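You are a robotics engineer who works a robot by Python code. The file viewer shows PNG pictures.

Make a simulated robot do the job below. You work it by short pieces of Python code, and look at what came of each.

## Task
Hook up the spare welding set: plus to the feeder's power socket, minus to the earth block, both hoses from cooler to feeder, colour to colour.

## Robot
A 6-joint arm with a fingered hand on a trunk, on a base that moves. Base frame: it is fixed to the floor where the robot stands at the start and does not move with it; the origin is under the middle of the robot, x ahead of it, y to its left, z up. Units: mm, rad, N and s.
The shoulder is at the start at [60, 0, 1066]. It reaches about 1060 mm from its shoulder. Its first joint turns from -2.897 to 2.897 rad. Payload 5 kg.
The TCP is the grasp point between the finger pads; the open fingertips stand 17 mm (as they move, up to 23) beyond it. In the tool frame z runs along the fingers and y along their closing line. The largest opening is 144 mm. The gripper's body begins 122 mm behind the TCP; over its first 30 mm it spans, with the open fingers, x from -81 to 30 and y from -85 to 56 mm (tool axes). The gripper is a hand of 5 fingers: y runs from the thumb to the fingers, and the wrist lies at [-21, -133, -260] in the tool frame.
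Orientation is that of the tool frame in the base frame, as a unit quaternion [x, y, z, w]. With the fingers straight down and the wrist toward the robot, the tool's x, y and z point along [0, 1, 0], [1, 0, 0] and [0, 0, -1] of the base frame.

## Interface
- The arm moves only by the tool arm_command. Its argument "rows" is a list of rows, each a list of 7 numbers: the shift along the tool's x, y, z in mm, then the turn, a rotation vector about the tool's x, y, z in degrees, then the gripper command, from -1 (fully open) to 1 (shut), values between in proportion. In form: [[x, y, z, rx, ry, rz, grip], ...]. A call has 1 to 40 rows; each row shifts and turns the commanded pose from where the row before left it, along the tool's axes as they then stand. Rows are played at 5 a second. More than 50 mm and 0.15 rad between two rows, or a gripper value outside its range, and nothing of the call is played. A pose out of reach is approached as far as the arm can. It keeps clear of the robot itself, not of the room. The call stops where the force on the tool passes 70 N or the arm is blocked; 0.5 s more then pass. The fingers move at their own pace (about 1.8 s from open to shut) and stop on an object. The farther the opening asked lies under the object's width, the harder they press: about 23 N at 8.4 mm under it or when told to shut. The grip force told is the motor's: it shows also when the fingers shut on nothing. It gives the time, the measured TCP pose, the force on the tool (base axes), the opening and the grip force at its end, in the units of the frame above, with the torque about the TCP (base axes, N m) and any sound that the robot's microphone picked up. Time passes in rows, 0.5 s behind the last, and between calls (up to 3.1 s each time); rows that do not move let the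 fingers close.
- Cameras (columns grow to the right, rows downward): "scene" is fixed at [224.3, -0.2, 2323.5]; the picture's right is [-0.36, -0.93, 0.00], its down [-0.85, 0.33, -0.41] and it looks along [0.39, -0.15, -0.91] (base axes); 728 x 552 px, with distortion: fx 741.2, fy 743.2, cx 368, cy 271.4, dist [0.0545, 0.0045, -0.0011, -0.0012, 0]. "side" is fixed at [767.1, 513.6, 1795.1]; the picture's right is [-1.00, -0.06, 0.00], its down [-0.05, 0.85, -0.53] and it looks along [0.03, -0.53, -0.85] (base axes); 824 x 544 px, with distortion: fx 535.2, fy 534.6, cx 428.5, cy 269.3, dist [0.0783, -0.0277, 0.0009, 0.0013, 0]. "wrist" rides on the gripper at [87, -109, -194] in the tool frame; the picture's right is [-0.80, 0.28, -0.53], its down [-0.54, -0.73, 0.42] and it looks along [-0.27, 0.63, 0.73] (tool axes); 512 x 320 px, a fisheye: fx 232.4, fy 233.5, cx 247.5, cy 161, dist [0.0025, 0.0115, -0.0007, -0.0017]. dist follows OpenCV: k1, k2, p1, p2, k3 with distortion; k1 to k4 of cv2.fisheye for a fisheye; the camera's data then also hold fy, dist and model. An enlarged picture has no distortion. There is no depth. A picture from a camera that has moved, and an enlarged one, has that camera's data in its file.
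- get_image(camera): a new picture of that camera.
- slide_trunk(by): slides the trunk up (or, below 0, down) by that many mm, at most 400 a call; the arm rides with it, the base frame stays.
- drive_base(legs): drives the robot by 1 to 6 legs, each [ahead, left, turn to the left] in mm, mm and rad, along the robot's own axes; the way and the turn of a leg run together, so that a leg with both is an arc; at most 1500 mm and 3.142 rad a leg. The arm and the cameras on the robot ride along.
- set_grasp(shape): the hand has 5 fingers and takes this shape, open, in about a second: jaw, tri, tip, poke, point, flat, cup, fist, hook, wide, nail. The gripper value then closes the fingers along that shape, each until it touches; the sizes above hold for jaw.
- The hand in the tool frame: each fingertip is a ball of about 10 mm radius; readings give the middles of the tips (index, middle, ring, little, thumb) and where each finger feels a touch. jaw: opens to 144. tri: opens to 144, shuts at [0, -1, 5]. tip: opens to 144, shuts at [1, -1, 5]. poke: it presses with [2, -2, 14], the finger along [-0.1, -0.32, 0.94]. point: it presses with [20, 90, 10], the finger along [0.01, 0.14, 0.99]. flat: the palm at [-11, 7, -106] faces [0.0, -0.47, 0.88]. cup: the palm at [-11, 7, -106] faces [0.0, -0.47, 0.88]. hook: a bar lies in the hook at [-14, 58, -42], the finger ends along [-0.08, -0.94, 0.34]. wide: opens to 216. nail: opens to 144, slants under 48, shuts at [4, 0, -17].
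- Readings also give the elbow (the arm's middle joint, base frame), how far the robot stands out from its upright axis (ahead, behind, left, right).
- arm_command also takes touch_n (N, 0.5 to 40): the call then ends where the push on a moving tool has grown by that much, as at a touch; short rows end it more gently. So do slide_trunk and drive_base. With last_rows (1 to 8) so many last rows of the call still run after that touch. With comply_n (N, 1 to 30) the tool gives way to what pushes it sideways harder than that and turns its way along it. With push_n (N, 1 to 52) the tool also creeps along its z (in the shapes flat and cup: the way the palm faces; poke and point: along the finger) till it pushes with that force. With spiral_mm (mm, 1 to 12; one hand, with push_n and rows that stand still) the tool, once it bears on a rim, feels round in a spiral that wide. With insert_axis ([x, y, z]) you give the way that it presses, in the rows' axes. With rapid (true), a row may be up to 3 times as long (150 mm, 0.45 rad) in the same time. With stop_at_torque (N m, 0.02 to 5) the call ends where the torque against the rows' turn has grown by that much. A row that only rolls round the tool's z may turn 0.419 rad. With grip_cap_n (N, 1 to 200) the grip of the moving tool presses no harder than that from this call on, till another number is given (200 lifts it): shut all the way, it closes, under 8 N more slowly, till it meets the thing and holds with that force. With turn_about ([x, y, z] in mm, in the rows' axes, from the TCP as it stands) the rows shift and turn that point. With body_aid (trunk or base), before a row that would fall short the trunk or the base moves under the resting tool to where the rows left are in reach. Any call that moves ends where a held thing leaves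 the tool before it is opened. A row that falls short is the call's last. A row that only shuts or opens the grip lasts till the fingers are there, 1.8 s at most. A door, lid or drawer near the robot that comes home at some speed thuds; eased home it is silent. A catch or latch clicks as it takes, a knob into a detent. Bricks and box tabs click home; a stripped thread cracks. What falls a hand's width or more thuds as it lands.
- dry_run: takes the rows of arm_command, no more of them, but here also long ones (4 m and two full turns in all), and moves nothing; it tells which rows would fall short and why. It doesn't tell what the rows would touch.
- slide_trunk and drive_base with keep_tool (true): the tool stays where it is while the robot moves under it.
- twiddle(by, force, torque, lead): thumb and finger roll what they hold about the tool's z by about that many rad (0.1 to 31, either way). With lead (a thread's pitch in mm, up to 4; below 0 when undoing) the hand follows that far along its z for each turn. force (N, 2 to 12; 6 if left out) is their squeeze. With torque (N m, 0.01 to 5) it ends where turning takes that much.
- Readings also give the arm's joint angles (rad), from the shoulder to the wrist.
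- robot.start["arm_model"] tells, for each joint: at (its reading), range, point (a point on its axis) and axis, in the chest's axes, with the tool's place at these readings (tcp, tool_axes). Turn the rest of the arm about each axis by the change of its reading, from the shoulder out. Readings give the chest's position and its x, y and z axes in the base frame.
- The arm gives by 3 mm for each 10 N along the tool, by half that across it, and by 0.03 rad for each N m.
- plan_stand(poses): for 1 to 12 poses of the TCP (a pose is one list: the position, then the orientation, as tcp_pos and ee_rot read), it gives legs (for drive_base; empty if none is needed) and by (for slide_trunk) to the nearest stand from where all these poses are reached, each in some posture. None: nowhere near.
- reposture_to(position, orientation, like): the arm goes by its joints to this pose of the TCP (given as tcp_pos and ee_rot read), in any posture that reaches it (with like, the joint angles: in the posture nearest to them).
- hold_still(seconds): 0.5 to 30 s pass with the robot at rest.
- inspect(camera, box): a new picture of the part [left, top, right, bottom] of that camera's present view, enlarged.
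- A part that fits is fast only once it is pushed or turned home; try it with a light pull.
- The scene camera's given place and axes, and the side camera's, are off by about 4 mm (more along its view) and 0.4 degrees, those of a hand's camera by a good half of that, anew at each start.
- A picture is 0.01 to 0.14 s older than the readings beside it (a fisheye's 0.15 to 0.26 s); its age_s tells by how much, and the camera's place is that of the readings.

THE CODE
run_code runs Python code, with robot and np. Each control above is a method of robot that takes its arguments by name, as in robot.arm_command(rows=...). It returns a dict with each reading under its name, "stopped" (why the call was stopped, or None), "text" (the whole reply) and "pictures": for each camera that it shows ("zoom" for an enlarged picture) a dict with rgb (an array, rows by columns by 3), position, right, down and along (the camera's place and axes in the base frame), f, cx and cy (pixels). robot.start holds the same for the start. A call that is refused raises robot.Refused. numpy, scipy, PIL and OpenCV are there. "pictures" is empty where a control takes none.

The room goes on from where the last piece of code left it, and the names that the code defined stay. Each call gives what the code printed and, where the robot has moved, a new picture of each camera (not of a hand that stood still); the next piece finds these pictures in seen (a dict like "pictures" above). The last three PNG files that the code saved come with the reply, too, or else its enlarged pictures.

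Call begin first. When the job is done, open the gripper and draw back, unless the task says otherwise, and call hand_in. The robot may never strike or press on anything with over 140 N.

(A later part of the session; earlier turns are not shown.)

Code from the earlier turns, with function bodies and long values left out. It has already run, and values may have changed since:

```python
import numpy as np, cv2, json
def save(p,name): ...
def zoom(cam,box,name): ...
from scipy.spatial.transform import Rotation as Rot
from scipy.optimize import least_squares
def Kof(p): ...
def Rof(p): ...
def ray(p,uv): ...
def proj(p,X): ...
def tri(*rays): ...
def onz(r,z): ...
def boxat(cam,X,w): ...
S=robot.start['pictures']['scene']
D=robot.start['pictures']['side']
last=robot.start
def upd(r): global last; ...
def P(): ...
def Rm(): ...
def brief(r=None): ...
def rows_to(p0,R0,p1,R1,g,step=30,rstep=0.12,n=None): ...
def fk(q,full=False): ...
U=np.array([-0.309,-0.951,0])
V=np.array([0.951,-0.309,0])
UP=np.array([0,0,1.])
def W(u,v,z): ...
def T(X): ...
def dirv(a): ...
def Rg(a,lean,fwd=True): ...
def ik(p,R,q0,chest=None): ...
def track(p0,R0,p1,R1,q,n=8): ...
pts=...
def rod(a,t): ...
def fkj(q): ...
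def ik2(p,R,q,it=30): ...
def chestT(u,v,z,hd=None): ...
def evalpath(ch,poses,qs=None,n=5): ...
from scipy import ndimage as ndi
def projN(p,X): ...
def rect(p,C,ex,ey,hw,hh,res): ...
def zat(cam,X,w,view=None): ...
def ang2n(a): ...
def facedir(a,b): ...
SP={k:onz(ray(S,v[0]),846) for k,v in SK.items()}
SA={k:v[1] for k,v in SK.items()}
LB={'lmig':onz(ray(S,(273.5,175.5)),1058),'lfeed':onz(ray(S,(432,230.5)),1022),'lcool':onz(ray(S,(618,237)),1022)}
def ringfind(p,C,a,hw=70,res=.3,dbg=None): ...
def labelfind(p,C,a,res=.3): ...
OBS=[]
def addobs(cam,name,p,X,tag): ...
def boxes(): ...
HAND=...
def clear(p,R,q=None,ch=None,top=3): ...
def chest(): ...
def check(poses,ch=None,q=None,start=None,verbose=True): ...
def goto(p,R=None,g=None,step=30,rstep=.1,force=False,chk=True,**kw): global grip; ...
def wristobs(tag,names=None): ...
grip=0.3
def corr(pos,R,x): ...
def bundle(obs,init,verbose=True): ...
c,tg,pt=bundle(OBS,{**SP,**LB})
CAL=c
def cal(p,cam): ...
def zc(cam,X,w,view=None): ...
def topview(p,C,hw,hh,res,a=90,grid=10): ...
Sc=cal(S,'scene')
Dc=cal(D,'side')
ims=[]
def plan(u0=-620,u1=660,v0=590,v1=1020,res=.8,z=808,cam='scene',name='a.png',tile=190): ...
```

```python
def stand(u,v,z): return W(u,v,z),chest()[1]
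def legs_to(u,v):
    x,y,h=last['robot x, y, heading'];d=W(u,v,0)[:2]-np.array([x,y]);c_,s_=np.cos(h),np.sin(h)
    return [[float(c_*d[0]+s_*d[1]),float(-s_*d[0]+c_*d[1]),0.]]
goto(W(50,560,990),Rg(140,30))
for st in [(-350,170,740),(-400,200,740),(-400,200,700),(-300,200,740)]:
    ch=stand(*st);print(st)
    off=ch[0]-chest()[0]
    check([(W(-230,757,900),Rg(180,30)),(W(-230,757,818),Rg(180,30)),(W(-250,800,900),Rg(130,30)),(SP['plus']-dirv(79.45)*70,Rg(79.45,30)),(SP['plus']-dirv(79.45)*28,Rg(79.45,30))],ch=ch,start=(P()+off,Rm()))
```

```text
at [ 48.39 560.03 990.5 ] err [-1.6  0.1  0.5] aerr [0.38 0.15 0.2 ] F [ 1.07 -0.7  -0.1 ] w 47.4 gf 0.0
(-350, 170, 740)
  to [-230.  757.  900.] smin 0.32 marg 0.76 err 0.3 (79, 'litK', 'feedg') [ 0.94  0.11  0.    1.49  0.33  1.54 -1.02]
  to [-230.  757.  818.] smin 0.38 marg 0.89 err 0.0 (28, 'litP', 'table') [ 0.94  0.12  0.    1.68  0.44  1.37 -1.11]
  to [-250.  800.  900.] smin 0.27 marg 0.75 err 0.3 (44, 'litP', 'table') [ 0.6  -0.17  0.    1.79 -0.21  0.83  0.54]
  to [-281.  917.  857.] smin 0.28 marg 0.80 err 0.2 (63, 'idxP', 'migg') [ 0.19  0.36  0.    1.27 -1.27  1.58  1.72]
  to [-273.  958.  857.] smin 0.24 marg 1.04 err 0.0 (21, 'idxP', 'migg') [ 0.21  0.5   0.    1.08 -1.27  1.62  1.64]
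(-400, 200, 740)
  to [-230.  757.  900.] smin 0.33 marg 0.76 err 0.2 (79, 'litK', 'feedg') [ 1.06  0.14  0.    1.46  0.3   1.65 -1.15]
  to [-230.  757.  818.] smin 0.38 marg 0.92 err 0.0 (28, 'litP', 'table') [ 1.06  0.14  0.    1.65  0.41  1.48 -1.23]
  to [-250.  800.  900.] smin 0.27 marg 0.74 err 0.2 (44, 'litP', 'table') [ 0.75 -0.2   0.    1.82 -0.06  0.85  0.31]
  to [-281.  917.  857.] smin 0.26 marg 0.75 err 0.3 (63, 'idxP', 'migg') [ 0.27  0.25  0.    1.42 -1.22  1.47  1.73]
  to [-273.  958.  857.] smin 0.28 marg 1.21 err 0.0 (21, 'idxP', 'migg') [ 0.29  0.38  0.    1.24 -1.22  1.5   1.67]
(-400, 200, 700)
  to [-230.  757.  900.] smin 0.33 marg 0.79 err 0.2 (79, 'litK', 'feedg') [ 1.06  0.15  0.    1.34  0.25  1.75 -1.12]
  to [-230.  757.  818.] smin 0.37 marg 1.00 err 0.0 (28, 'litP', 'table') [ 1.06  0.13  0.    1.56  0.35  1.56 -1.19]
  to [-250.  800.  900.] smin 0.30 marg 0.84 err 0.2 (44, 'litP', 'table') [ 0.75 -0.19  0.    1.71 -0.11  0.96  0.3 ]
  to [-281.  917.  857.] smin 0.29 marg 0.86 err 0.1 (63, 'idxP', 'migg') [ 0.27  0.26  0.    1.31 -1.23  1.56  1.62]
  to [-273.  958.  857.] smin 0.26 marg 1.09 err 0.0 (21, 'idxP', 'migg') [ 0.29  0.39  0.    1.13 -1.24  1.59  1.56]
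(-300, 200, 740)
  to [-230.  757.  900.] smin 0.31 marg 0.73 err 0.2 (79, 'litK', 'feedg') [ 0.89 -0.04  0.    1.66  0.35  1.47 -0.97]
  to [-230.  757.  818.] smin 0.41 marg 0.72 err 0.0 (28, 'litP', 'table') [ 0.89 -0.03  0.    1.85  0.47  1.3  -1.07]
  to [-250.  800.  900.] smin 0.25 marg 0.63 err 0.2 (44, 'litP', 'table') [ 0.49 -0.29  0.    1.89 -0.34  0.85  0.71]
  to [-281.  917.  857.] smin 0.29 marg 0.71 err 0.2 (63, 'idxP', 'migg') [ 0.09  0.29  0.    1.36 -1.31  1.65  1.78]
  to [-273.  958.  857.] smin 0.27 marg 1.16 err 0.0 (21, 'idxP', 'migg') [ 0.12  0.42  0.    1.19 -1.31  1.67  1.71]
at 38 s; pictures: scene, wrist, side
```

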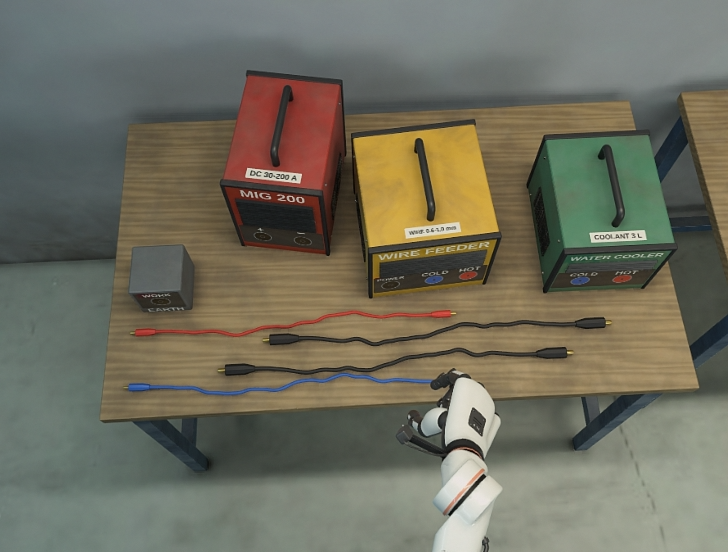

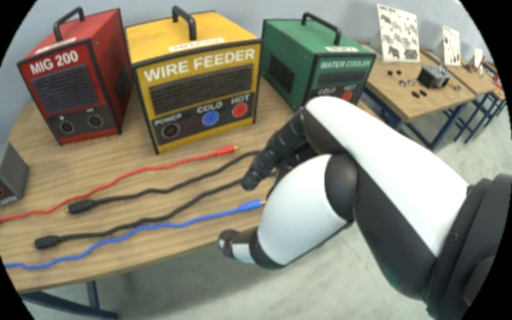

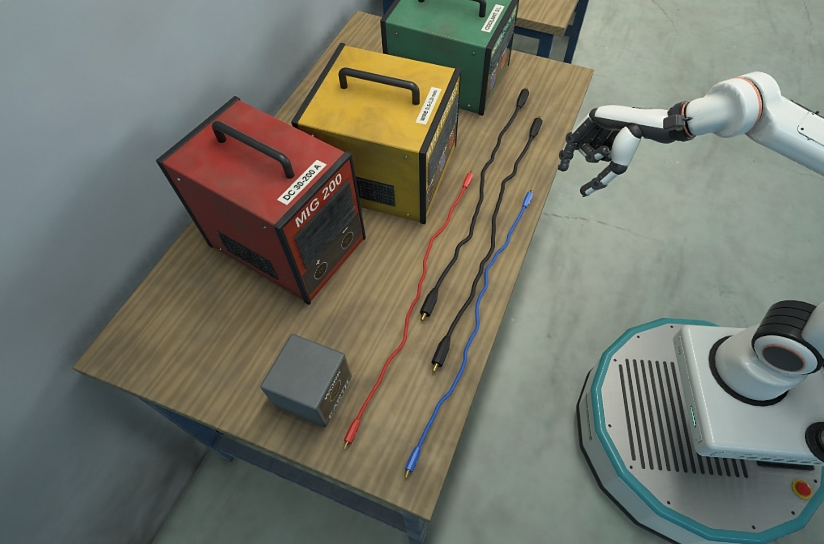

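```python
wristobs(8)
r=upd(robot.drive_base(legs=legs_to(-350,170))); print(r['text'])
r=upd(robot.slide_trunk(by=-40)); brief()
n0=len(OBS); wristobs(9)
for o in OBS[n0:]:
    pos,R=corr(o['pos'],o['R'],CAL['wrist']);d=R.T@o['d'];X=pt[o['name']];print(o['name'],T(pos+d*((X-pos)@d)-X))
```

```text
plus [-267.98  985.45  862.62] 1.0 19.15 True
minus [-179.69  969.01  862.74] 1.0 19.1 True
power [  7.21 851.32 862.92] 1.0 18.98 True
fcold [101.38 858.41 862.87] 1.0 18.96 True
fhot [175.72 864.09 862.79] 1.0 18.96 True
ccold [419.31 837.39 884.65] 0.54 20.34 False
chot [501.5  836.66 862.55] 0.73 19.04 False
lfeed [  91.9   902.35 1027.44] 112.6 22.9 94.2 True
lcool [468.56 878.88 997.54] 111.9 23.1 89.4 True
t: 41.2
tcp_pos: [788.2, 57.7, 991.1]
ee_rot: [0.929, 0.26, 0.254, -0.072]
force: [-0.4, 0.4, 0.4]
moment: [-0.02, 0.01, 0.01]
gripper_width: 47.4
grip_force: 0.0
shape: tip
fingertips: [[0.6, 35.3, 6.1], [-12.2, -4.1, -66.9], [-34.7, -9.9, -78.2], [-52.0, -12.4, -88.8], [-0.4, -35.9, 4.6]]
joint angles: [0.625, -0.354, 0.0, 1.843, -0.073, 1.005, 0.236]
elbow: [262.0, 329.6, 1129.6]
trunk travel left (down, up): [-195.0, 395.0]
robot x, y, heading: [273.5, 283.1, -0.01]
stands out: [555.0, 319.0, 319.0, 324.0]
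chest position: [272.8, 282.6, 786.6]
chest axes: [[1.0, -0.0097, 0.0], [0.0097, 1.0, 0.0002], [0.0, -0.0002, 1.0]]
t 42.4 p [789.   56.9 952.3] F [-0.2  0.4 -0.6] M [0.03, 0.02, -0.01] w 47.4 gf 0.0 stop None
plus [-269.44  985.72  861.49] 1.0 19.1 True
minus [-181.31  969.31  861.64] 1.0 19.09 True
earth [-484.32  842.5   861.46] 1.0 18.98 True
power [ 11.5  851.64 848.9 ] 0.59 18.45 False
fcold [108.36 858.94 883.11] 0.27 18.79 False
fhot [169.84 863.65 864.22] 1.0 18.78 True
ccold [403.57 837.52 865.02] 1.0 18.5 False
lfeed [ 101.63  898.89 1027.44] 114.4 23.5 94.6 True
plus [-0.45 -0.35 -0.53]
minus [-0.49 -0.16 -0.45]
earth [-0.03 -0.68 -0.46]
fhot [-0.    0.31  0.23]
lfeed [-0.24  0.49  0.14]
at 43 s; pictures: scene, wrist, side, 188_zoom.png, 189_zoom.png, 190_zoom.png
```

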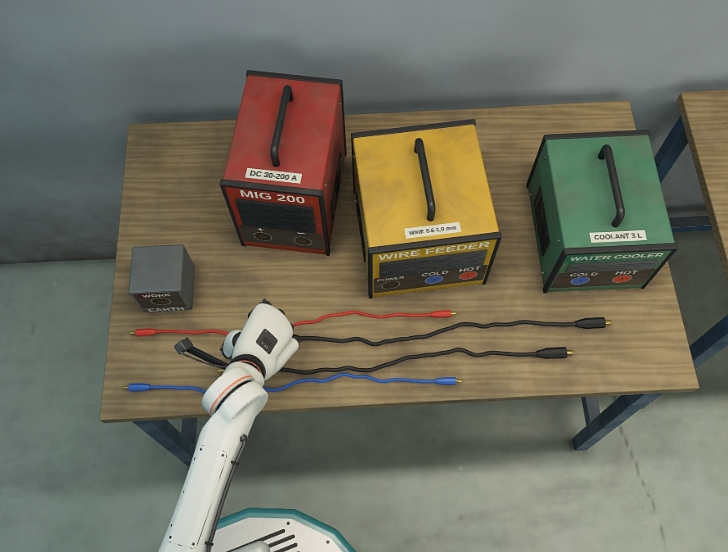

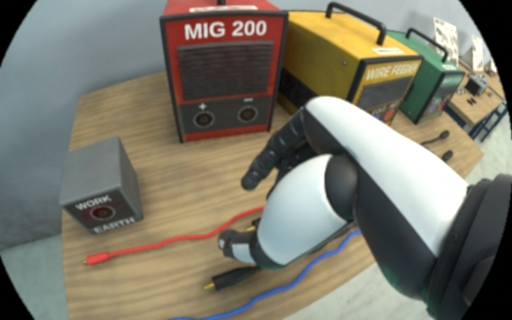

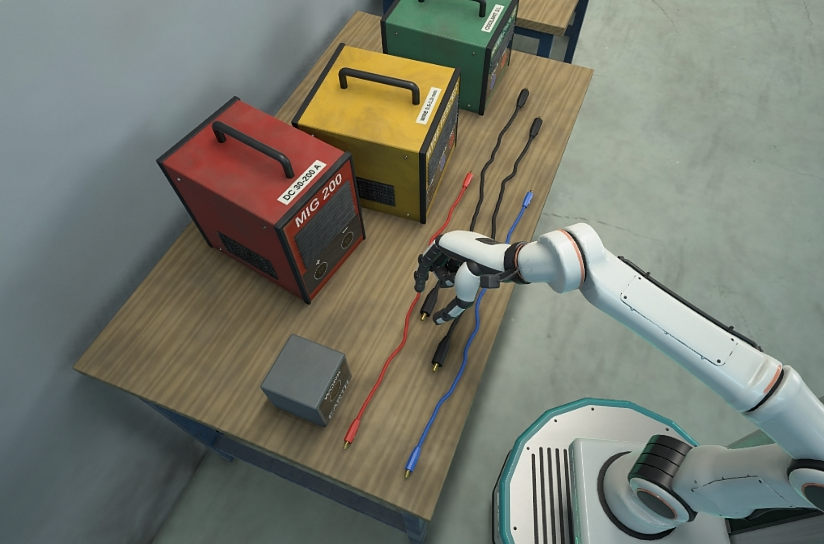

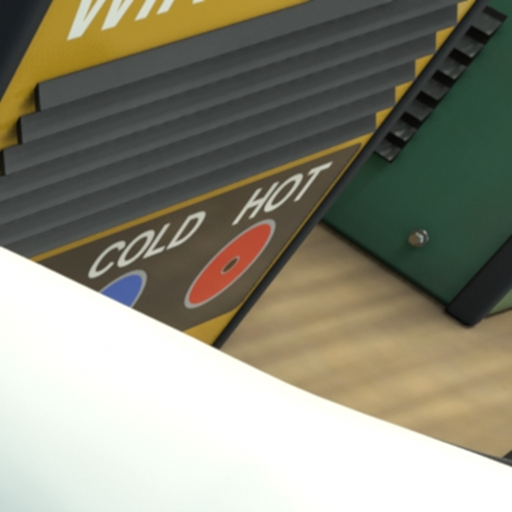

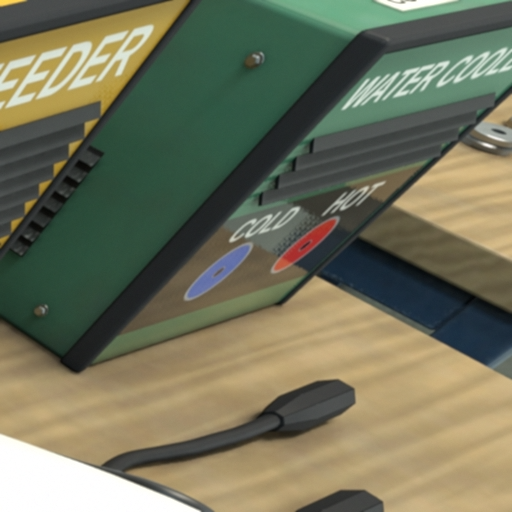

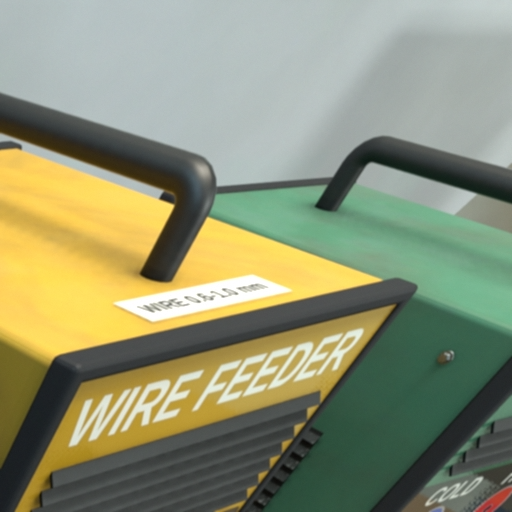

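```python
PC=np.array([0.4,0,5.3])
def gw(w): return float(1-2*w/144)
def gop(X,R,**kw): return goto(np.array(X)-R@PC,R,**kw)
def tipsW(): return [P()+Rm()@np.array(last['fingertips'][i]) for i in (0,4)]
def mv(d,n=None,step=5,g=None,**kw):
    "straight shift by base vector d"
    global grip
    if g is not None: grip=g
    d=np.array(d,float);n=n or max(1,int(np.ceil(np.linalg.norm(d)/step)));s=Rm().T@d/n
    r=upd(robot.arm_command(rows=[[*map(float,s),0,0,0,grip]]*n,**kw))
    print('at',T(P()),'F',T(last['force']),'w',last['gripper_width'],'gf',last['grip_force'],'stop',r['stopped']);return r
gop(W(-310,860,880),Rg(180,30),g=gw(36))
gop(W(-310,860,825),Rg(180,30))
print([T(t) for t in tipsW()])
r=mv(-UP*24,step=1.5,touch_n=2); print(r['text']); print([T(t) for t in tipsW()])
zoom('side',boxat('side',P(),140),'a.png')
mv(UP*20)
```

```text
at [-306.36  857.44  881.9 ] err [ 0.61 -2.46 -2.49] aerr [ 0.02  0.22 -0.05] F [0.25 0.19 0.1 ] w 34.4 gf 0.1
at [-306.78  860.36  829.7 ] err [0.19 0.46 0.31] aerr [-0.15 -0.24  0.02] F [ 0.22 -0.35  0.3 ] w 34.4 gf 0.0
[array([-310.02,  888.34,  823.99]), array([-309.  ,  830.55,  825.87])]
at [-306.75  863.83  819.  ] F [-0.19  0.57  0.4 ] w 34.4 gf 0.1 stop stopped in row 11: the force on the tool changed by as much as was asked; the commanded pose now lies on the row's line, as far along as the tool got
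t: 49.1
tcp_pos: [916.4, 24.8, 819.0]
ee_rot: [0.783, 0.567, 0.208, -0.15]
force: [0.6, 0.0, 0.4]
moment: [-0.02, 0.04, 0.04]
gripper_width: 34.4
grip_force: 0.1
shape: tip
fingertips: [[0.0, 28.0, 6.5], [-12.2, -4.1, -66.9], [-34.7, -9.9, -78.2], [-52.0, -12.4, -88.8], [0.0, -29.8, 4.5]]
joint angles: [0.703, 0.267, 0.0, 1.501, 0.456, 1.189, -0.853]
elbow: [431.3, 193.4, 1078.4]
joints allow a turn about the tool's z of: [1.92, -1.571]
trunk travel left (down, up): [-156.0, 434.0]
robot x, y, heading: [273.5, 283.1, -0.01]
stands out: [704.0, 319.0, 319.0, 411.0]
chest position: [275.3, 281.4, 747.1]
chest axes: [[1.0, -0.0096, -0.0009], [0.0096, 1.0, 0.0005], [0.0009, -0.0005, 1.0]]
stopped in row 11: the force on the tool changed by as much as was asked; the commanded pose now lies on the row's line, as far along as the tool got
[array([-309.88,  891.85,  813.38]), array([-309.08,  834.05,  815.06])]
at [-307.94  861.66  838.  ] F [ 0.31 -0.32  0.4 ] w 35.3 gf 0.0 stop None
at 50 s; pictures: scene, wrist, side, a.png
```

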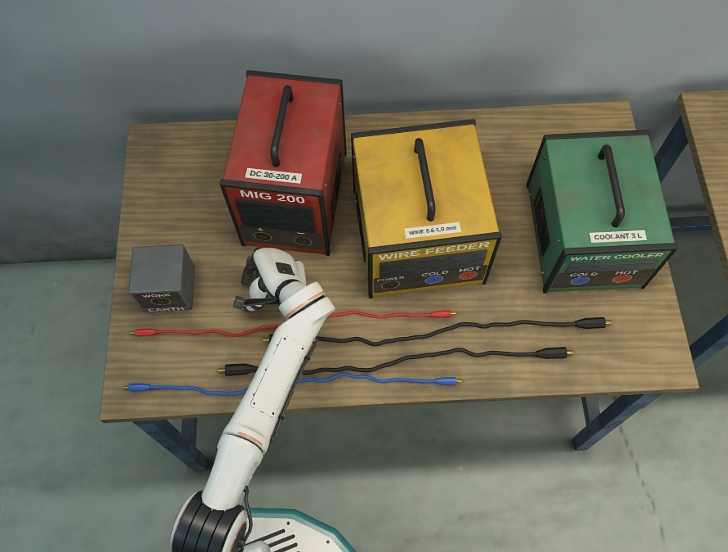

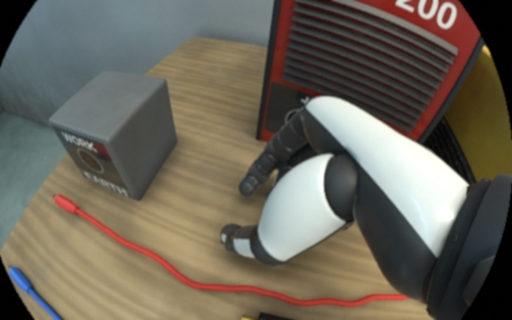

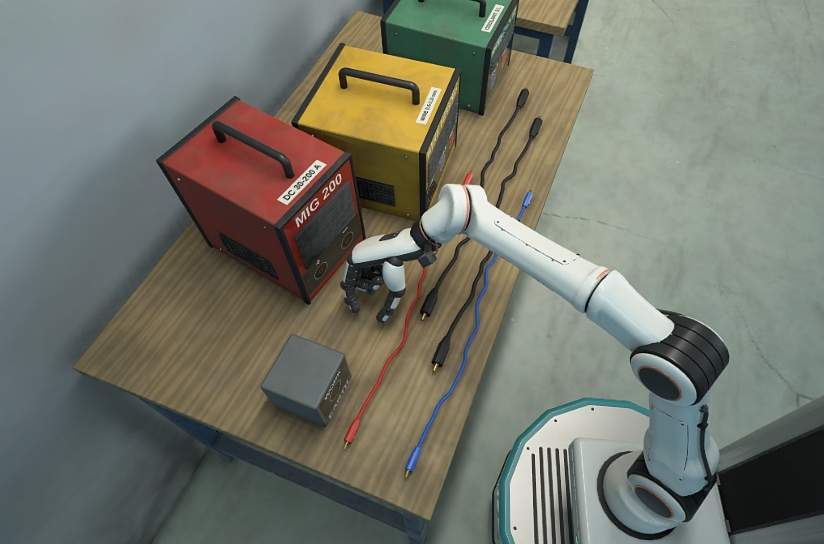

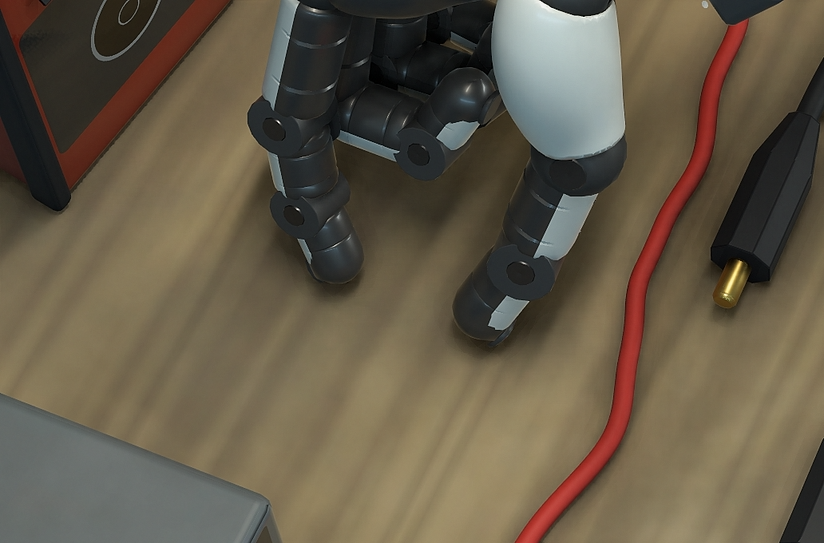

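```python
ZT=802.3
def fine(X,R,tol=.7,atol=.35,n=4,pc=None,quiet=True):
    pc=PC if pc is None else pc
    for i in range(n):
        e=np.array(X)-(P()+Rm()@pc);ea=np.degrees(Rot.from_matrix(R@Rm().T).magnitude())
        if np.linalg.norm(e)<tol and ea<atol: break
        Rt=R if ea>atol*.7 else Rm()
        rows=rows_to(P(),Rm(),np.array(X)-Rt@pc,Rt,grip,5,.05)+[[0,0,0,0,0,0,grip]]
        upd(robot.arm_command(rows=rows))
        if not quiet: print('   e',T(np.array(X)-(P()+Rm()@pc)))
    print('fine: err',T(P()+Rm()@pc-np.array(X)),'aerr',T(np.degrees(Rot.from_matrix(Rm()@R.T).as_rotvec())),'F',T(last['force']),'n',i)
def plugmodel(kind):
    return dict(pin=16,pr=4.5,st=41,L=62,af=22,ar=13) if kind=='k' else dict(pin=12,pr=3,st=27,L=43,af=15,ar=10)
def drawplug(p,F,d,kind,im=None,col=(0,255,0),up=UP):
    m=plugmodel(kind);im=p['rgb'].copy() if im is None else im
    e1=np.cross(d,up);e1/=np.linalg.norm(e1);e2=np.cross(e1,d)
    def ring(s,r,n,off=0): t=np.arange(n)*2*np.pi/n+off;return F+d*s+r*(np.outer(np.cos(t),e1)+np.outer(np.sin(t),e2))
    k=1/np.cos(np.pi/8)/2
    for X in [ring(m['pin']-1,m['pr'],16),ring(0,m['pr'],16),ring(0,m['af']*k,8,np.pi/8),ring(-m['st'],m['af']*k,8,np.pi/8),ring(-m['L'],m['ar']*k,8,np.pi/8)]:
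        cv2.polylines(im,[np.round(projN(p,X)*16).astype(np.int32)],True,col,1,cv2.LINE_AA,4)
    return im
gop(W(-230.4,757.6,870),Rg(180,30),g=gw(32))
fine(W(-230.4,757.6,845),Rg(180,30),quiet=False)
F=W(-258.4,757.6,813.3)
ims=[]
for cam,w in (('wrist',110),('side',90)):
    z=zc(cam,F+U*20,w);ims.append(drawplug(z,F,dirv(180),'k')[:512])
save(np.hstack(ims),'a.png');print([T(t) for t in tipsW()])
```

```text
at [-225.66  757.28  872.2 ] err [ 1.72 -0.23 -2.19] aerr [-0.07  0.29 -0.02] F [ 0.79  0.47 -0.2 ] w 31.9 gf 0.1
   e [ 2.79 -0.38 -1.4 ]
   e [-0.92  1.   -0.41]
   e [-1.3   0.56 -0.11]
   e [ 1.84 -2.3  -0.61]
fine: err [-1.84  2.3   0.61] aerr [ 0.22 -0.02  0.26] F [-0.34  0.41  0.3 ] n 3
[array([-231.82,  785.42,  845.18]), array([-231.09,  731.82,  846.43])]
at 55 s; pictures: scene, wrist, side, a.png
```

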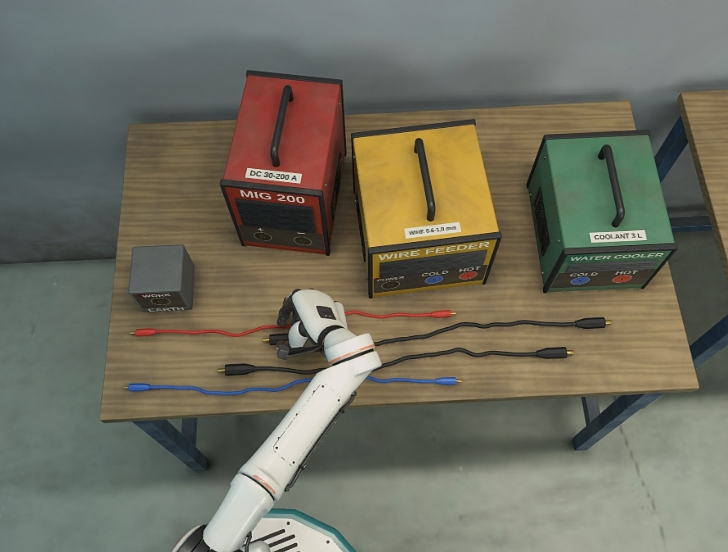

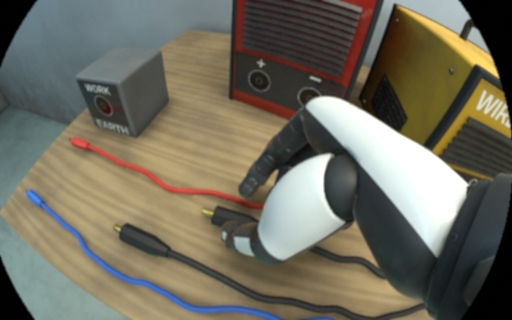

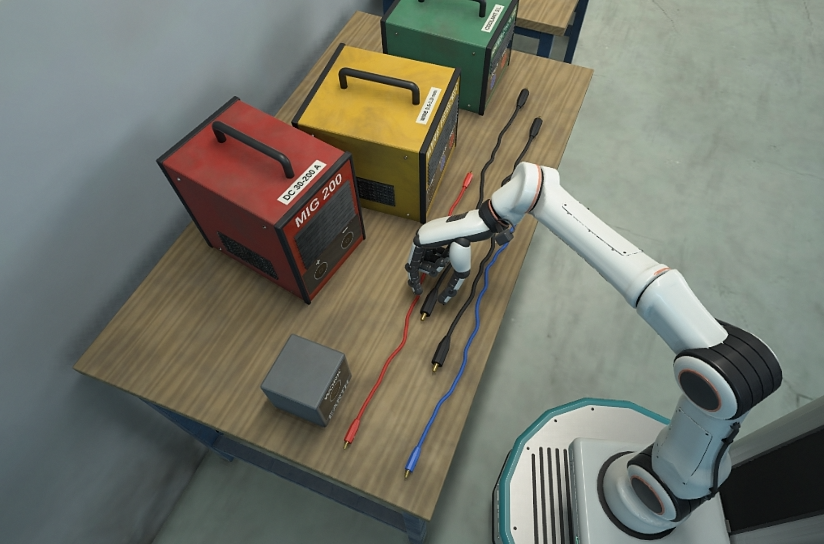

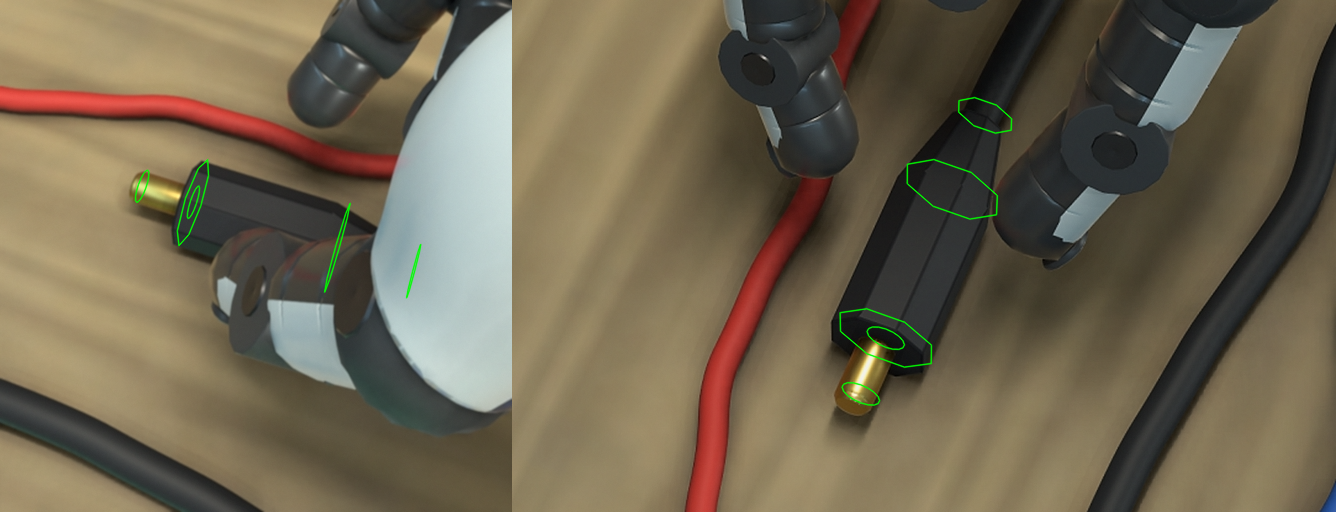

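```python
def fine(X,R=None,tol=.8,atol=.6,n=5,pc=None,quiet=True,gain=.65,**kw):
    pc=PC if pc is None else pc;R=Rm() if R is None else R
    for i in range(n):
        e=np.array(X)-(P()+Rm()@pc);rv=Rot.from_matrix(Rm().T@R).as_rotvec();ea=np.degrees(np.linalg.norm(rv))
        if np.linalg.norm(e)<tol and ea<atol: break
        k=1 if np.linalg.norm(e)>4 else gain
        Rt=Rm()@Rot.from_rotvec(rv*(1 if ea>1.5 else gain)).as_matrix() if ea>atol else Rm()
        rows=rows_to(P(),Rm(),P()+Rm()@pc+e*k-Rt@pc,Rt,grip,5,.05)+[[0,0,0,0,0,0,grip]]
        r=upd(robot.arm_command(rows=rows,**kw))
        if not quiet: print('   e',T(P()+Rm()@pc-np.array(X)))
        if r['stopped']: print(r['stopped']);break
    print('fine: err',T(P()+Rm()@pc-np.array(X)),'aerr',T(np.degrees(Rot.from_matrix(Rm()@R.T).as_rotvec())),'F',T(last['force']),'n',i)
fine(W(-231.5,756.5,830),Rg(180,30),quiet=False)
print([T(t) for t in tipsW()])
r=mv(-UP*15,step=1.5,touch_n=2);print([T(t) for t in tipsW()]);print(r['text'])
ims=[zc(cam,F+U*20,w)['rgb'][:512] for cam,w in (('wrist',110),('side',90))];save(np.hstack(ims),'a.png')
```

```text
e [ 1.79 -0.82 -1.39]
   e [ 0.73 -0.12  0.4 ]
   e [-0.05  0.36 -0.1 ]
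fine: err [-0.05  0.36 -0.1 ] aerr [ 0.24 -0.18  0.25] F [ 0.41 -0.6  -0.3 ] n 3
[array([-231.13,  782.38,  829.49]), array([-230.41,  728.78,  830.71])]
at [-230.09  756.69  820.  ] F [-0.03  0.41 -0.1 ] w 31.9 gf 0.1 stop None
[array([-232.64,  782.3 ,  815.21]), array([-232.02,  728.7 ,  816.39])]
t: 59.8
tcp_pos: [790.8, -15.0, 820.0]
ee_rot: [0.78, 0.569, 0.21, -0.15]
force: [0.4, -0.1, -0.1]
moment: [-0.02, 0.0, -0.01]
gripper_width: 31.9
grip_force: 0.1
shape: tip
fingertips: [[-0.3, 25.6, 5.5], [-11.9, -5.5, -67.3], [-34.3, -9.6, -78.9], [-52.0, -12.4, -88.8], [0.0, -28.0, 4.0]]
joint angles: [0.941, 0.112, 0.0, 1.698, 0.454, 1.361, -1.133]
elbow: [379.8, 217.8, 1095.6]
joints allow a turn about the tool's z of: [2.269, -1.396]
trunk travel left (down, up): [-156.0, 434.0]
robot x, y, heading: [273.5, 283.1, -0.01]
stands out: [578.0, 319.0, 319.0, 450.0]
chest position: [275.0, 281.4, 747.1]
chest axes: [[1.0, -0.0096, -0.0005], [0.0096, 1.0, 0.0005], [0.0005, -0.0005, 1.0]]
at 60 s; pictures: scene, wrist, side, a.png
```

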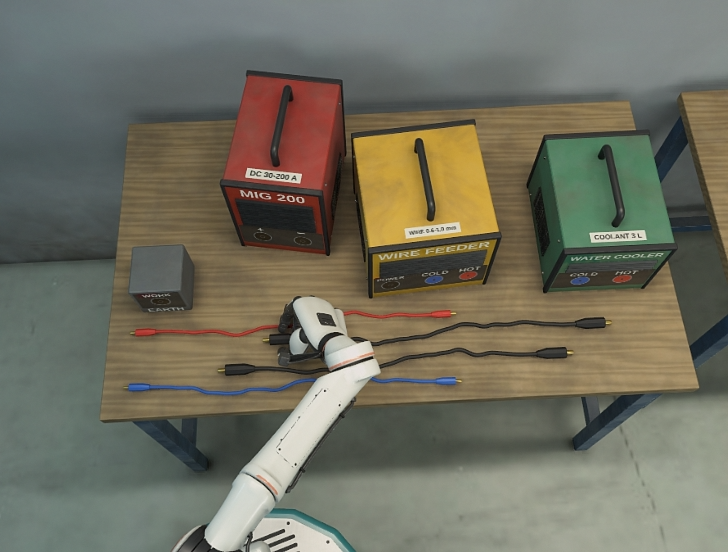

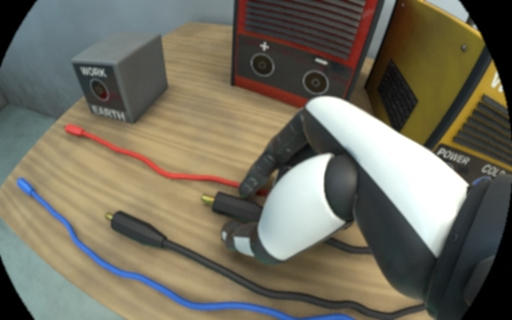

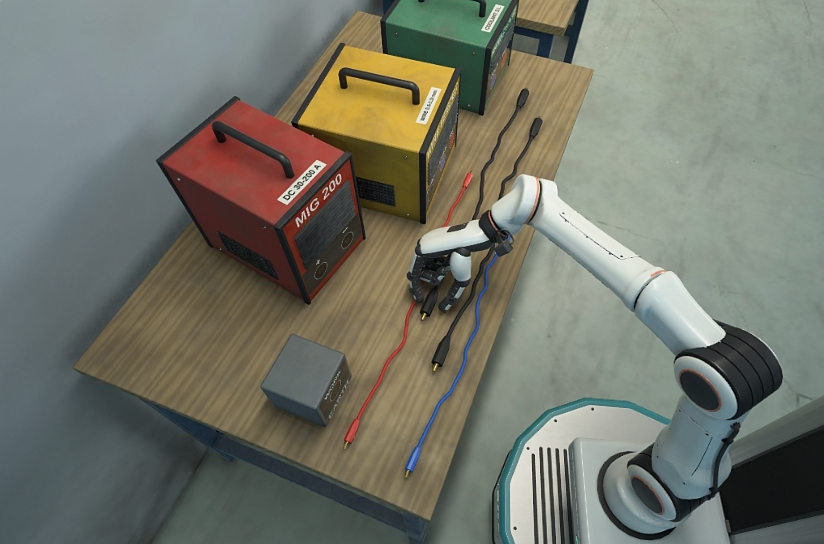

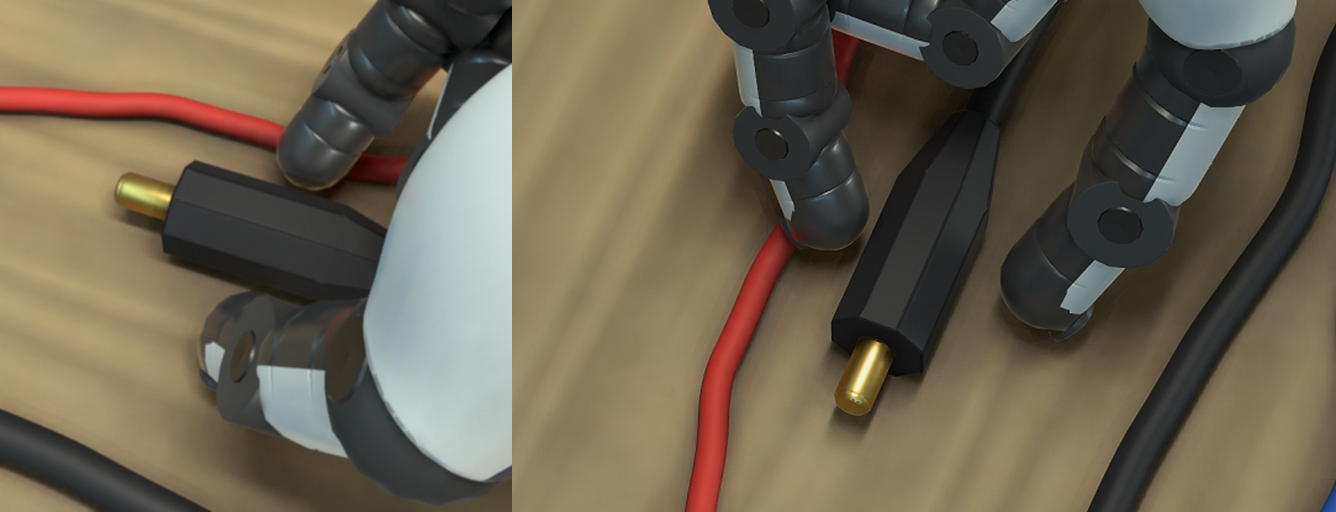

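```python
mv(-UP*1.5+V*0.8,n=2,touch_n=2)
r=upd(robot.arm_command(rows=[[0,0,0,0,0,0,1.0]]*3));grip=1.0;print(r['text']);print([T(t) for t in tipsW()])
a=[zc(cam,F+U*20,w)['rgb'][:512] for cam,w in (('wrist',110),('side',90))]
mv(UP*45,step=5);print(last['fingertips'])
b=[zc(cam,F+U*20+UP*45,w)['rgb'][:512] for cam,w in (('wrist',110),('side',90))];save(np.vstack([np.hstack(a),np.hstack(b)]),'a.png')
```

```text
at [-229.52  757.5   818.6 ] F [-0.41 -0.34  1.2 ] w 31.8 gf 0.1 stop None
t: 62.6
tcp_pos: [790.9, -17.0, 819.1]
ee_rot: [0.781, 0.569, 0.21, -0.151]
force: [-0.4, -0.1, 0.6]
mean force: [-0.11, 0.03, 0.77]
moment: [0.01, 0.03, -0.03]
gripper_width: 17.6
grip_force: 10.0
shape: tip
fingertips: [[0.4, 17.6, 5.8], [-12.0, -4.9, -80.8], [-34.3, -9.1, -91.3], [-51.7, -8.8, -99.1], [-0.5, -20.1, 4.3]]
touch: [[1.1, 11.2, 4.6], -, -, -, [0.4, -10.5, 4.5]]
joint angles: [0.939, 0.117, 0.0, 1.695, 0.456, 1.36, -1.133]
elbow: [379.9, 218.0, 1094.4]
joints allow a turn about the tool's z of: [2.269, -1.396]
trunk travel left (down, up): [-156.0, 434.0]
robot x, y, heading: [273.5, 283.1, -0.01]
stands out: [573.0, 319.0, 319.0, 452.0]
chest position: [275.0, 281.4, 747.1]
chest axes: [[1.0, -0.0096, -0.0005], [0.0096, 1.0, 0.0006], [0.0005, -0.0006, 1.0]]
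[array([-231.5 ,  775.01,  814.33]), array([-229.9 ,  737.31,  815.06])]
at [-228.73  756.39  863.4 ] F [ 0.57 -0.13 -1.1 ] w 17.7 gf 22.8 stop None
[[1.1, 17.4, 4.9], [-11.9, -2.7, -83.1], [-36.0, -5.8, -93.1], [-52.8, -6.7, -99.7], [0.1, -18.8, 4.1]]
at 65 s; pictures: scene, wrist, side, a.png
```

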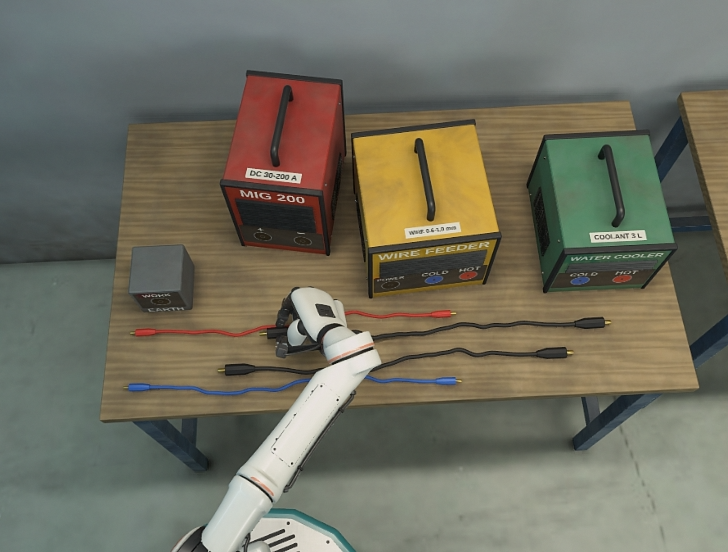

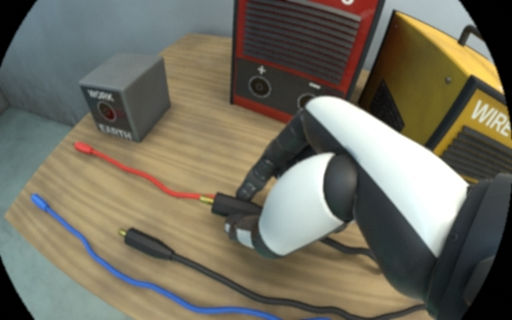

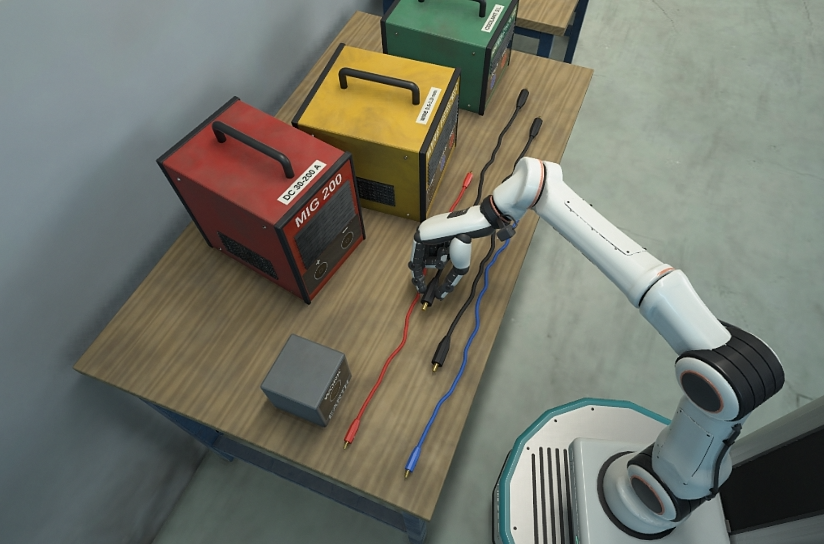

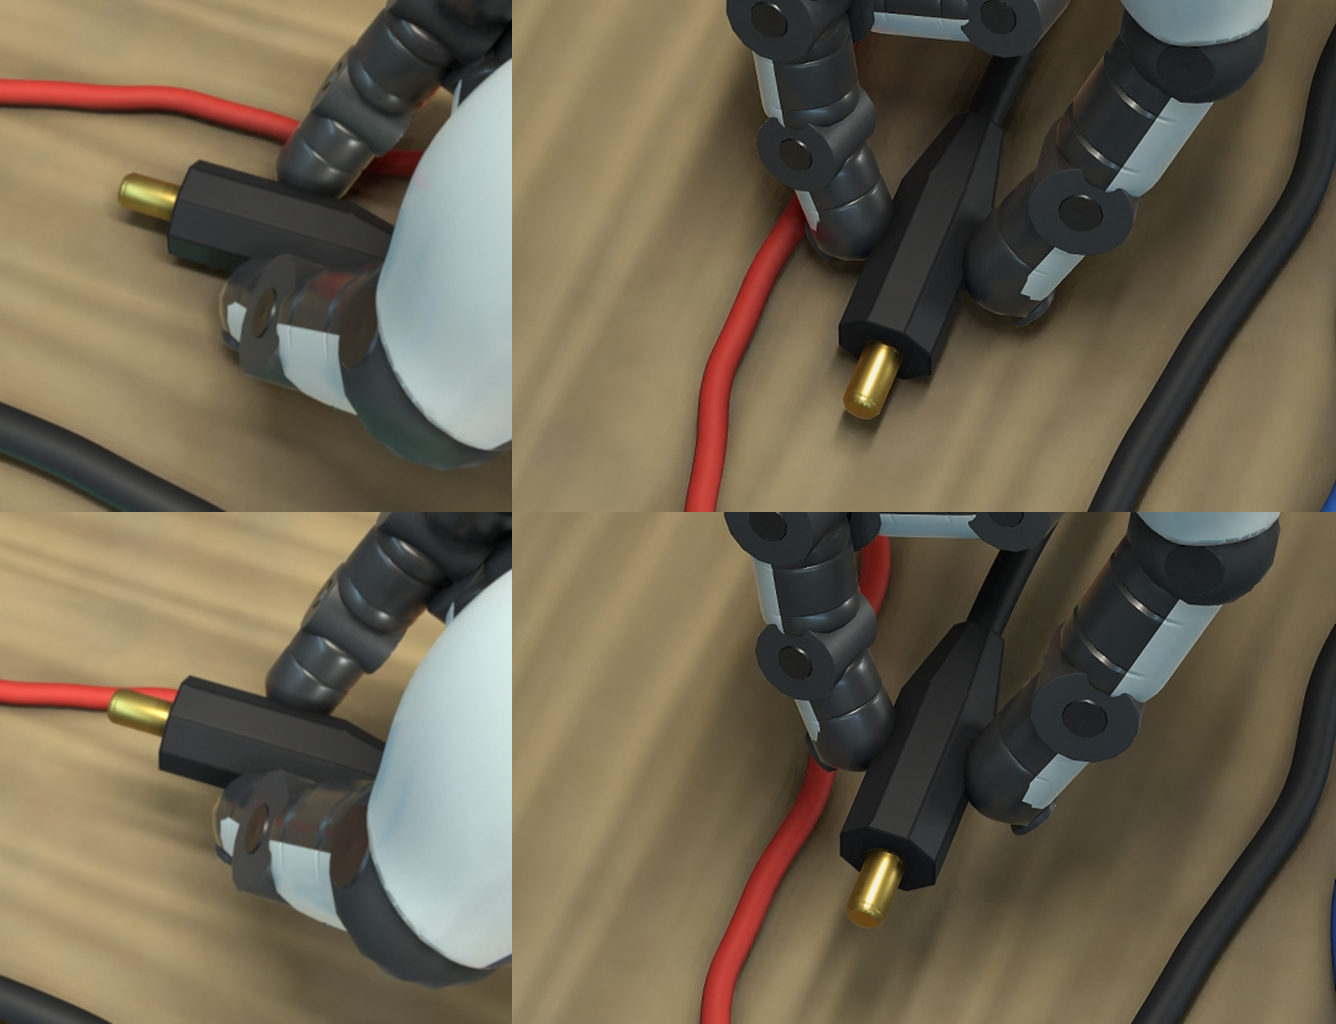

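```python
from scipy.spatial import ConvexHull
def frame(d,roll=0,up=UP):
    e1=np.cross(d,up);e1/=np.linalg.norm(e1);e2=np.cross(e1,d);c_,s_=np.cos(roll),np.sin(roll)
    return c_*e1+s_*e2,-s_*e1+c_*e2
def plugpts(kind):
    m=plugmodel(kind);k=1/np.cos(np.pi/8)/2
    def ring(s,r,n,off=0): t=np.arange(n)*2*np.pi/n+off;return np.c_[np.full(n,s),r*np.cos(t),r*np.sin(t)]
    rr=m['pr']*.35
    pin=np.vstack([ring(0,m['pr'],24),ring(m['pin']-rr,m['pr'],24),ring(m['pin']-rr*.3,m['pr']-rr*.3,24),ring(m['pin'],m['pr']-rr,24)])
    body=np.vstack([ring(0,m['af']*k,8,np.pi/8),ring(-m['st'],m['af']*k,8,np.pi/8),ring(-m['L'],m['ar']*k,8,np.pi/8)])
    return pin,body
def toW(L,F,d,roll): e1,e2=frame(d,roll);return F+L@np.array([d,e1,e2])
def occluders():
    ft=np.array(last['fingertips'],float);sp=[]
    for t in np.linspace(0,1,8):
        sp.append((ft[0]+t*(np.array([4,48,-45])-ft[0]),11.5+t));sp.append((ft[4]+t*(np.array([0,-52,-45])-ft[4]),12.5+2*t))
        sp.append((np.array([4,48,-45])+t*np.array([14,-6,-45]),13));sp.append((np.array([0,-52,-45])+t*np.array([8,7,-60]),15+9*t))
    sp+=[(np.array(x,float),r) for n,x,r in HAND if n not in('cam','rod','wr','wr2')]+[(ft[i],12) for i in (1,2,3)]
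    return np.array([P()+Rm()@s[0] for s in sp]),np.array([s[1] for s in sp])
def samples(p,F,d,roll,kind,occ,sp=5,smax=None):
    pin,body=plugpts(kind);out=[];hulls=[]
    for L in (pin,body):
        uv=projN(p,toW(L,F,d,roll));h=ConvexHull(uv).vertices;hulls.append((L[h],uv[h]))
    front=(p['position']-F)@d>0
    for j,(L,uv) in enumerate(hulls):
        other=hulls[1-j][1].astype(np.float32)
        for a in range(len(L)):
            b=(a+1)%len(L);ln=np.linalg.norm(uv[b]-uv[a]);n=max(1,int(ln/sp)) if ln>1 else 0
            if n==0: continue
            if j==0 and L[a,0]==0 and L[b,0]==0: continue
            t_=(uv[b]-uv[a])/ln
            for t in (np.arange(n)+.5)/n:
                q=uv[a]+(uv[b]-uv[a])*t;Lq=L[a]+(L[b]-L[a])*t
                if smax is not None and j==0 and Lq[0]>smax: continue
                ins=cv2.pointPolygonTest(other,(float(q[0]),float(q[1])),True)>-1.5
                if ins and (j==1)==front: continue
                out.append([*Lq,t_[1],-t_[0],min(1,ln/sp)*(1.5 if j==0 else 1)])
    o=np.array(out);X=toW(o[:,:3],F,d,roll)
    if occ is not None:
        r=X-p['position'];ln=np.linalg.norm(r,axis=1);r/=ln[:,None];c=occ[0]-p['position'];s=r@c.T;dist=np.sqrt(np.maximum((c**2).sum(1)[None]-s**2,0))
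        o=o[~((dist<occ[1][None])&(s<ln[:,None]+3)).any(1)]
    return o
def fitplug(views,F,d,kind,roll=0.,occ='hand',radii=(5,4,3,2,1.5,1,.8),name='a.png',smax=None,show=True,fixz=None):
    occ=occluders() if occ=='hand' else occ;F=np.array(F,float);d=np.array(d,float)
    ims=[ndi.gaussian_filter(np.sqrt(p['rgb'].astype(np.float32)),(1.2,1.2,0)) for p in views]
    F0,d0=F.copy(),d.copy()
    for rad in radii:
        data=[]
        for p,im in zip(views,ims):
            mmpx=np.linalg.norm(F-p['position'])/p['f'];o=samples(p,F,d,roll,kind,occ,sp=1.2/mmpx,smax=smax)
            if len(o)==0: continue
            uv=projN(p,toW(o[:,:3],F,d,roll));ts=np.arange(-rad/mmpx,rad/mmpx+.01,.5);q=uv[:,None]+ts[None,:,None]*o[:,None,3:5]
            pr=np.stack([ndi.map_coordinates(im[...,c_],[q[...,1],q[...,0]],order=1,mode='nearest') for c_ in range(3)],-1)
            g=np.linalg.norm(np.gradient(pr,axis=1),axis=2)/mmpx;k=(g*np.exp(-.7*(ts*mmpx/rad)**2)).argmax(1);gm=g[np.arange(len(k)),k]
            data.append((p,o,uv+ts[k][:,None]*o[:,3:5],mmpx,o[:,5]*np.clip(gm/1.0,0,1)))
        e1,e2=frame(d)
        def unpack(x): dd=d+e1*x[3]*.03+e2*x[4]*.03;return F+x[:3],dd/np.linalg.norm(dd),roll+x[5]*.1
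        def f(x):
            FF,dd,ro=unpack(x);r=[((projN(p,toW(o[:,:3],FF,dd,ro))-q)*o[:,3:5]).sum(1)*mm*w for p,o,q,mm,w in data]
            ex=[] if fixz is None else [(FF[2]-fixz)*3,dd[2]*100]
            return np.r_[np.concatenate(r),(FF-F0)*.05,(dd-d0)*2,x[5]*.2,ex]
        s=least_squares(f,np.zeros(6),loss='cauchy',f_scale=max(.2,rad/5));F,d,roll=unpack(s.x)
    good=float(np.mean(np.abs(s.fun)<.4))
    if show:
        outs=[]
        for p in views:
            im=p['rgb'].copy();mmpx=np.linalg.norm(F-p['position'])/p['f'];o=samples(p,F,d,roll,kind,occ,sp=1.2/mmpx,smax=smax)
            if len(o):
                for q in projN(p,toW(o[:,:3],F,d,roll)): cv2.circle(im,(int(round(q[0])),int(round(q[1]))),1,(0,255,0),-1)
            c_=proj(p,F-d*10);h=int(55/mmpx);M=np.array([[256/h,0,256-256/h*c_[0]],[0,256/h,256-256/h*c_[1]]]);outs.append(cv2.warpAffine(im,M,(512,512),flags=cv2.INTER_CUBIC))
        save(np.hstack(outs),name)
    td=T(d);print('fit F',T(F),'yaw %.1f pitch %.1f roll %.1f good %.2f'%(np.degrees(np.arctan2(td[1],td[0])),np.degrees(np.arcsin(td[2])),np.degrees(roll),good))
    return F,d,roll
def views(X,cams=('wrist','scene','side')):
    upd(robot.hold_still(seconds=.5))
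    return [zc(c_,X,{'wrist':110,'scene':120,'side':135}[c_]) for c_ in cams]
def inhand(F,d): return Rm().T@(F-P()),Rm().T@d
def outhand(H): return P()+Rm()@H[0],Rm()@H[1]
Fg=P()+Rm()@PC+dirv(180)*29
F,d,ro=fitplug(views(Fg),Fg,dirv(180),'k');H=inhand(F,d);print(H)
```

```text
fit F [-258.65  757.06  854.2 ] yaw -177.8 pitch 3.4 roll -2.2 good 0.95
(array([21.5 ,  0.67, 22.79]), array([ 0.89, -0.04,  0.45]))
at 65 s; pictures: scene, wrist, side, a.png
```

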